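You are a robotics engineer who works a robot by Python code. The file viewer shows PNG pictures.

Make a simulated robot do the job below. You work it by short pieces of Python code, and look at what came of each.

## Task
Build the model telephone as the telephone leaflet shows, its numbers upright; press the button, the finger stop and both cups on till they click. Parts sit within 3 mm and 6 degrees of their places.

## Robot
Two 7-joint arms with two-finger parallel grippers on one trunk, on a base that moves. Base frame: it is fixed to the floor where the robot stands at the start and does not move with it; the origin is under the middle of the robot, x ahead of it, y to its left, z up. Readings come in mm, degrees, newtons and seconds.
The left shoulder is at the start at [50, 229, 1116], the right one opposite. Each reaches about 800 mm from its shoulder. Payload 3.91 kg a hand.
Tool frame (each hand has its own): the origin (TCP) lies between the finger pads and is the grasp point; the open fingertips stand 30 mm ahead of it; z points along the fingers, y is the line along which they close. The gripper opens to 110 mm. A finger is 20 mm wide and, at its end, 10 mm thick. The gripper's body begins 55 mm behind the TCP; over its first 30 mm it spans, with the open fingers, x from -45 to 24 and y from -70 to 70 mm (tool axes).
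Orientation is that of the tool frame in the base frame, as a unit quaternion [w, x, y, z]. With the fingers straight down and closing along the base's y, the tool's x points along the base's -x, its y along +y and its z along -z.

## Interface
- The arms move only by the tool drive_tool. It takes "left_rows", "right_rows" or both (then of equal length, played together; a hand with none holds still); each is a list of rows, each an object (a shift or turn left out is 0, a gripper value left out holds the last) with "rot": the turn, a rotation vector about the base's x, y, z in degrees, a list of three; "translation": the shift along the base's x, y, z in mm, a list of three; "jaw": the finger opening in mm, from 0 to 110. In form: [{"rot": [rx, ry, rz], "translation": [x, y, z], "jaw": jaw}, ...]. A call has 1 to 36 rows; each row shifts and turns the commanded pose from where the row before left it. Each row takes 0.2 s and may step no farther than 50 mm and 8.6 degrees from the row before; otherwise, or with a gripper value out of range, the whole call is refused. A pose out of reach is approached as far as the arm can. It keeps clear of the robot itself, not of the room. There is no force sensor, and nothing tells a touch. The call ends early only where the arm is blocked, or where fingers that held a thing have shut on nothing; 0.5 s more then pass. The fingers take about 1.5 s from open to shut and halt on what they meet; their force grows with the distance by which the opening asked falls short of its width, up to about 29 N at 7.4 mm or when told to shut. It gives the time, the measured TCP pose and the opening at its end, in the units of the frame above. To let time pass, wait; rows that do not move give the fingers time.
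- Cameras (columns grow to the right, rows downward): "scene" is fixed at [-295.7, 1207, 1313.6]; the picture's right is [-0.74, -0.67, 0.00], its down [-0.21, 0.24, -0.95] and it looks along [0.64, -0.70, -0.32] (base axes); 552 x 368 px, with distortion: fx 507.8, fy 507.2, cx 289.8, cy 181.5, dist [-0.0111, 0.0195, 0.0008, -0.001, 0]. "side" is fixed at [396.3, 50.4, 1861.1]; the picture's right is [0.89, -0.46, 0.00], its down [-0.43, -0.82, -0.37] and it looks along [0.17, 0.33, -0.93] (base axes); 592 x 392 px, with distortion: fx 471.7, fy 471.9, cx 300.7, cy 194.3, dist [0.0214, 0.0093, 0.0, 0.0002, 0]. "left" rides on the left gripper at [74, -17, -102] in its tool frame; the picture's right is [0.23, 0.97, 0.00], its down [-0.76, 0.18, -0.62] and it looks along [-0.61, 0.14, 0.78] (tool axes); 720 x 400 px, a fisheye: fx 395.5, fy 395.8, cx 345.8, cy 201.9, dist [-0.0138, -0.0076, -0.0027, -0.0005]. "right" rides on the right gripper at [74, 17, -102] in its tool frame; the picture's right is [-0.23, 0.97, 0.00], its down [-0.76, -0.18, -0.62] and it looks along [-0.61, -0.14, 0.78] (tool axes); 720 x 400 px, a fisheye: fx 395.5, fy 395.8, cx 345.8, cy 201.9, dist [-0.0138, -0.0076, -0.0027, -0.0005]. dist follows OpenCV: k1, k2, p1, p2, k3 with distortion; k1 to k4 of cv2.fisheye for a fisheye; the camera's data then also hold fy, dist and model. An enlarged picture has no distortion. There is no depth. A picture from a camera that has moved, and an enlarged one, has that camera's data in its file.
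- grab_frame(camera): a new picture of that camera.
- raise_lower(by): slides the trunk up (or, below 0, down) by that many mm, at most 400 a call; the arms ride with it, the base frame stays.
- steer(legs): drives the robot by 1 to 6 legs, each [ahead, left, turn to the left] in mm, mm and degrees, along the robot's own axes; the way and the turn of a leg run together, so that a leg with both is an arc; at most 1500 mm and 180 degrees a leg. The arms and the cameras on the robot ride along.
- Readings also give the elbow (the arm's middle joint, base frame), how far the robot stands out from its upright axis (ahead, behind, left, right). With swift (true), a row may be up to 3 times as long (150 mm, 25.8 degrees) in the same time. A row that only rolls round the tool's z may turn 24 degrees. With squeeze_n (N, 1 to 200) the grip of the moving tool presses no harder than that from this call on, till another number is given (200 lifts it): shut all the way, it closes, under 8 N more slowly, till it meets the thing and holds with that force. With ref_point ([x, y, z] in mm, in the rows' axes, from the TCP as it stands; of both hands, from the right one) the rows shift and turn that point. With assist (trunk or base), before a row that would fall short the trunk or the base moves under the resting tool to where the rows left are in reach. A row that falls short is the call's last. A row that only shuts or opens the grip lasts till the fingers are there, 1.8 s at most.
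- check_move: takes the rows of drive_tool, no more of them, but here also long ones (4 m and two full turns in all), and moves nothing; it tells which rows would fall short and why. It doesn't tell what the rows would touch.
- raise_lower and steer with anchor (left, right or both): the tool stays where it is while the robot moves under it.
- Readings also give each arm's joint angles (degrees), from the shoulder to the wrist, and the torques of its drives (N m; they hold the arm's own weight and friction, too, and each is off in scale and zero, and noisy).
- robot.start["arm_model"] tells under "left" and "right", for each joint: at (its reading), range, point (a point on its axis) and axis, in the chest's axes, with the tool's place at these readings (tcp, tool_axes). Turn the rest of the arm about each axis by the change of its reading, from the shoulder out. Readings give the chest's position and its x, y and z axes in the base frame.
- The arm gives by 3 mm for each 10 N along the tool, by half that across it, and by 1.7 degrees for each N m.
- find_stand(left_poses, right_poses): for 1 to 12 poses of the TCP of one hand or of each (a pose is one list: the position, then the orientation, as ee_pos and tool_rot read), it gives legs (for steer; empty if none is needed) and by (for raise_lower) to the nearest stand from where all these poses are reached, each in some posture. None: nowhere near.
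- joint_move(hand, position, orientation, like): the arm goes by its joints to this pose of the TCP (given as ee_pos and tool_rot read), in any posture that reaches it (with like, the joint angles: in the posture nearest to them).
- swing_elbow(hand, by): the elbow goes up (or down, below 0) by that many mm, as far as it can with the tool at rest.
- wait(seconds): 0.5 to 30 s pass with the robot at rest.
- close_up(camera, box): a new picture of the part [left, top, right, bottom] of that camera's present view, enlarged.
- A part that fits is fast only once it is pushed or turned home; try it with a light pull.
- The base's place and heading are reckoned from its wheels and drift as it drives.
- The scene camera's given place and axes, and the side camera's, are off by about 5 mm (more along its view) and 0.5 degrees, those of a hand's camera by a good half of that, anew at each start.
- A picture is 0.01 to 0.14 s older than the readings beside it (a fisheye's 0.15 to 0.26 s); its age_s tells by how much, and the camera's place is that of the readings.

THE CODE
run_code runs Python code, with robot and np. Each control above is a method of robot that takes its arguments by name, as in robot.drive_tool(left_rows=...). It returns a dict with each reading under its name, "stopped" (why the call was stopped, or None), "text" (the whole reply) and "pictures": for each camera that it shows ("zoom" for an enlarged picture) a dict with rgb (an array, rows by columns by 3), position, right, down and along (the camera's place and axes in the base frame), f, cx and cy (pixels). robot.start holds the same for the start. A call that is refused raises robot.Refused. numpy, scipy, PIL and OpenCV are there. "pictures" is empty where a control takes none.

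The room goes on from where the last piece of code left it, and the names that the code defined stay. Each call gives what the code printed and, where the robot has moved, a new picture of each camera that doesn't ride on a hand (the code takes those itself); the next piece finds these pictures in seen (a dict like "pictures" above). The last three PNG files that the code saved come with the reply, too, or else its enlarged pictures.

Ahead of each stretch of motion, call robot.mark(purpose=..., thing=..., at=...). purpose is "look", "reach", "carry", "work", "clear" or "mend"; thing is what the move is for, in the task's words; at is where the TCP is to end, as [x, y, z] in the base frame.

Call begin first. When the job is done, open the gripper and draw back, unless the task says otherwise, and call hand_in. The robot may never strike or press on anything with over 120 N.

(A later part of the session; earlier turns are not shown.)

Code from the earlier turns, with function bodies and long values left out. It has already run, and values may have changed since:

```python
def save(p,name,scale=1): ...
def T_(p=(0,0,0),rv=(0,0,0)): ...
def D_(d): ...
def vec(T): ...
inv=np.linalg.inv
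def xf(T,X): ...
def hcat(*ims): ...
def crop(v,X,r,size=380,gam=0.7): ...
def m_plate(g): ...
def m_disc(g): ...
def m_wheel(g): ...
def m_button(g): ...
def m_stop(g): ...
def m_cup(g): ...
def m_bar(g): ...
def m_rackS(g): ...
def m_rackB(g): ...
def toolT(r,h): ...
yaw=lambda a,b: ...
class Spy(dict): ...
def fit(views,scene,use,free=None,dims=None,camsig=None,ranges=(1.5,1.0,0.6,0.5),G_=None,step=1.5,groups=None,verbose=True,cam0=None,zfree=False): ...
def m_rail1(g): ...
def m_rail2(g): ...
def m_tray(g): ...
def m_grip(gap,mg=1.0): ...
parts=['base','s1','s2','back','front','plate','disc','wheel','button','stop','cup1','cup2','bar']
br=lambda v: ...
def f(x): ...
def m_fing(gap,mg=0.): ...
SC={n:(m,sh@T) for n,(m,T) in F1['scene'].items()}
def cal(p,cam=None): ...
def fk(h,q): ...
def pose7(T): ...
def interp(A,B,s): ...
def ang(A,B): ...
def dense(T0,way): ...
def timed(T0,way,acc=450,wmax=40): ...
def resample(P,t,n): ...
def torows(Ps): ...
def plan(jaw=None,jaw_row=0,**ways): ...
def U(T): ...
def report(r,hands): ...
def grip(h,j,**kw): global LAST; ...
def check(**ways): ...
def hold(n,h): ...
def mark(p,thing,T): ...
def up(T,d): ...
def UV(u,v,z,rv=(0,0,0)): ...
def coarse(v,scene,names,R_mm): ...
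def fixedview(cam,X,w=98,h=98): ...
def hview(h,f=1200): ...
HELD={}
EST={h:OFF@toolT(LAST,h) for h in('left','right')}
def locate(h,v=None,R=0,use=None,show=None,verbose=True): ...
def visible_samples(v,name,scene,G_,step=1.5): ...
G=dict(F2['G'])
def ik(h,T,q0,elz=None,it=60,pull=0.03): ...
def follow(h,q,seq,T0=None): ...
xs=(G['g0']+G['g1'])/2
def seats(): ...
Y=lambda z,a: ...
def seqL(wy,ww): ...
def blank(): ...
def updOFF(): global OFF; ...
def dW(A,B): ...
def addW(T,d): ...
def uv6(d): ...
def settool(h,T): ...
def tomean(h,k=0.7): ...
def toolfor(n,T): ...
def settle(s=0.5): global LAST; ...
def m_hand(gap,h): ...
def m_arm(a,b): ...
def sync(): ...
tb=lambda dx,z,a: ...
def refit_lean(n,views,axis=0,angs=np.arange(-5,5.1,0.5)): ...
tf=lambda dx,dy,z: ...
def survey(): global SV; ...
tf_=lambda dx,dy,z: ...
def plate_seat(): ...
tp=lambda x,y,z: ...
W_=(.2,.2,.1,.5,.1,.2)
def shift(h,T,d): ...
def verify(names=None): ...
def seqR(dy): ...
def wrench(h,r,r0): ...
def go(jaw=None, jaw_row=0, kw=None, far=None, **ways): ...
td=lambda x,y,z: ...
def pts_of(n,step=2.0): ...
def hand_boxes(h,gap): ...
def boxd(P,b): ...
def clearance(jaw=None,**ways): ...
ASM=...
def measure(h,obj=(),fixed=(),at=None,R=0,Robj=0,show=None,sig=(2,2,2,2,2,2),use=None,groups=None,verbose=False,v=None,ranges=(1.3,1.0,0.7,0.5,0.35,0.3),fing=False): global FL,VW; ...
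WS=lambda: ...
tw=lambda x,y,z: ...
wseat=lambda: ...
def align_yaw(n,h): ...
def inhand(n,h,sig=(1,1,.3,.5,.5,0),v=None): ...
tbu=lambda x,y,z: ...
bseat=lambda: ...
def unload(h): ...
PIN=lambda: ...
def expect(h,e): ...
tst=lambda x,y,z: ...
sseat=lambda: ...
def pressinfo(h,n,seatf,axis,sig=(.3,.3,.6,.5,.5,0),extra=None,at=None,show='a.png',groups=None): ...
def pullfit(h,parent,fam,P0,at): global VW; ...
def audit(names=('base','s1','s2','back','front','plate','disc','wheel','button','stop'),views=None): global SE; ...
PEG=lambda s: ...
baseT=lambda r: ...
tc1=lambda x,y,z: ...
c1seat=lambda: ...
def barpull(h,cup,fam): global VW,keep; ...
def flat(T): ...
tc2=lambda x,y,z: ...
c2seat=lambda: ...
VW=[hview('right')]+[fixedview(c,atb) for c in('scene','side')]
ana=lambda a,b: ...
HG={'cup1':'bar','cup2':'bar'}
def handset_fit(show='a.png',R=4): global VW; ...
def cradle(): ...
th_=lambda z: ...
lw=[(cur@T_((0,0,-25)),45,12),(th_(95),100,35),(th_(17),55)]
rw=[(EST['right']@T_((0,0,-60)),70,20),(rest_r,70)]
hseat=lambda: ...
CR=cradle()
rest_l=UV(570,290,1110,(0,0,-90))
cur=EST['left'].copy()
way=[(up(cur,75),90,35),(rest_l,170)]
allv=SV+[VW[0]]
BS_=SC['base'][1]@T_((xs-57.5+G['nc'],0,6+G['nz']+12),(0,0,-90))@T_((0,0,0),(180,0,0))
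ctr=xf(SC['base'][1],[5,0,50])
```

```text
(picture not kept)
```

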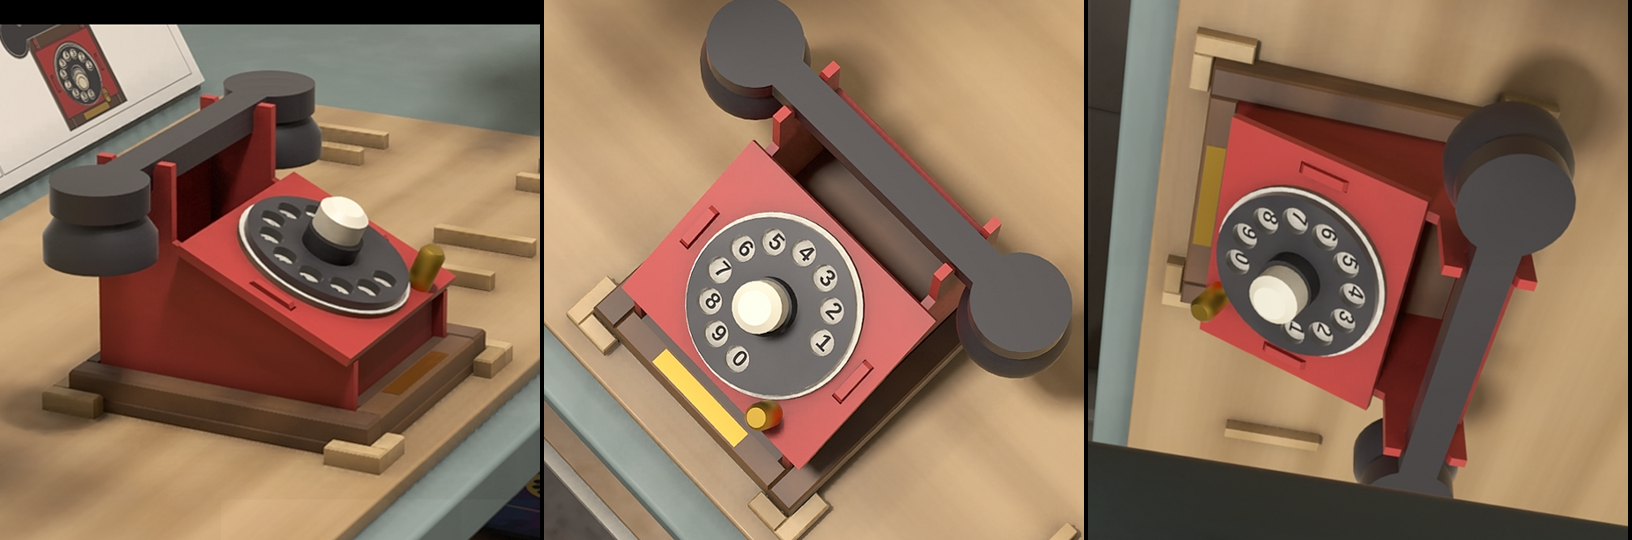

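Request:
hand_in()

```text
Handed in.
```

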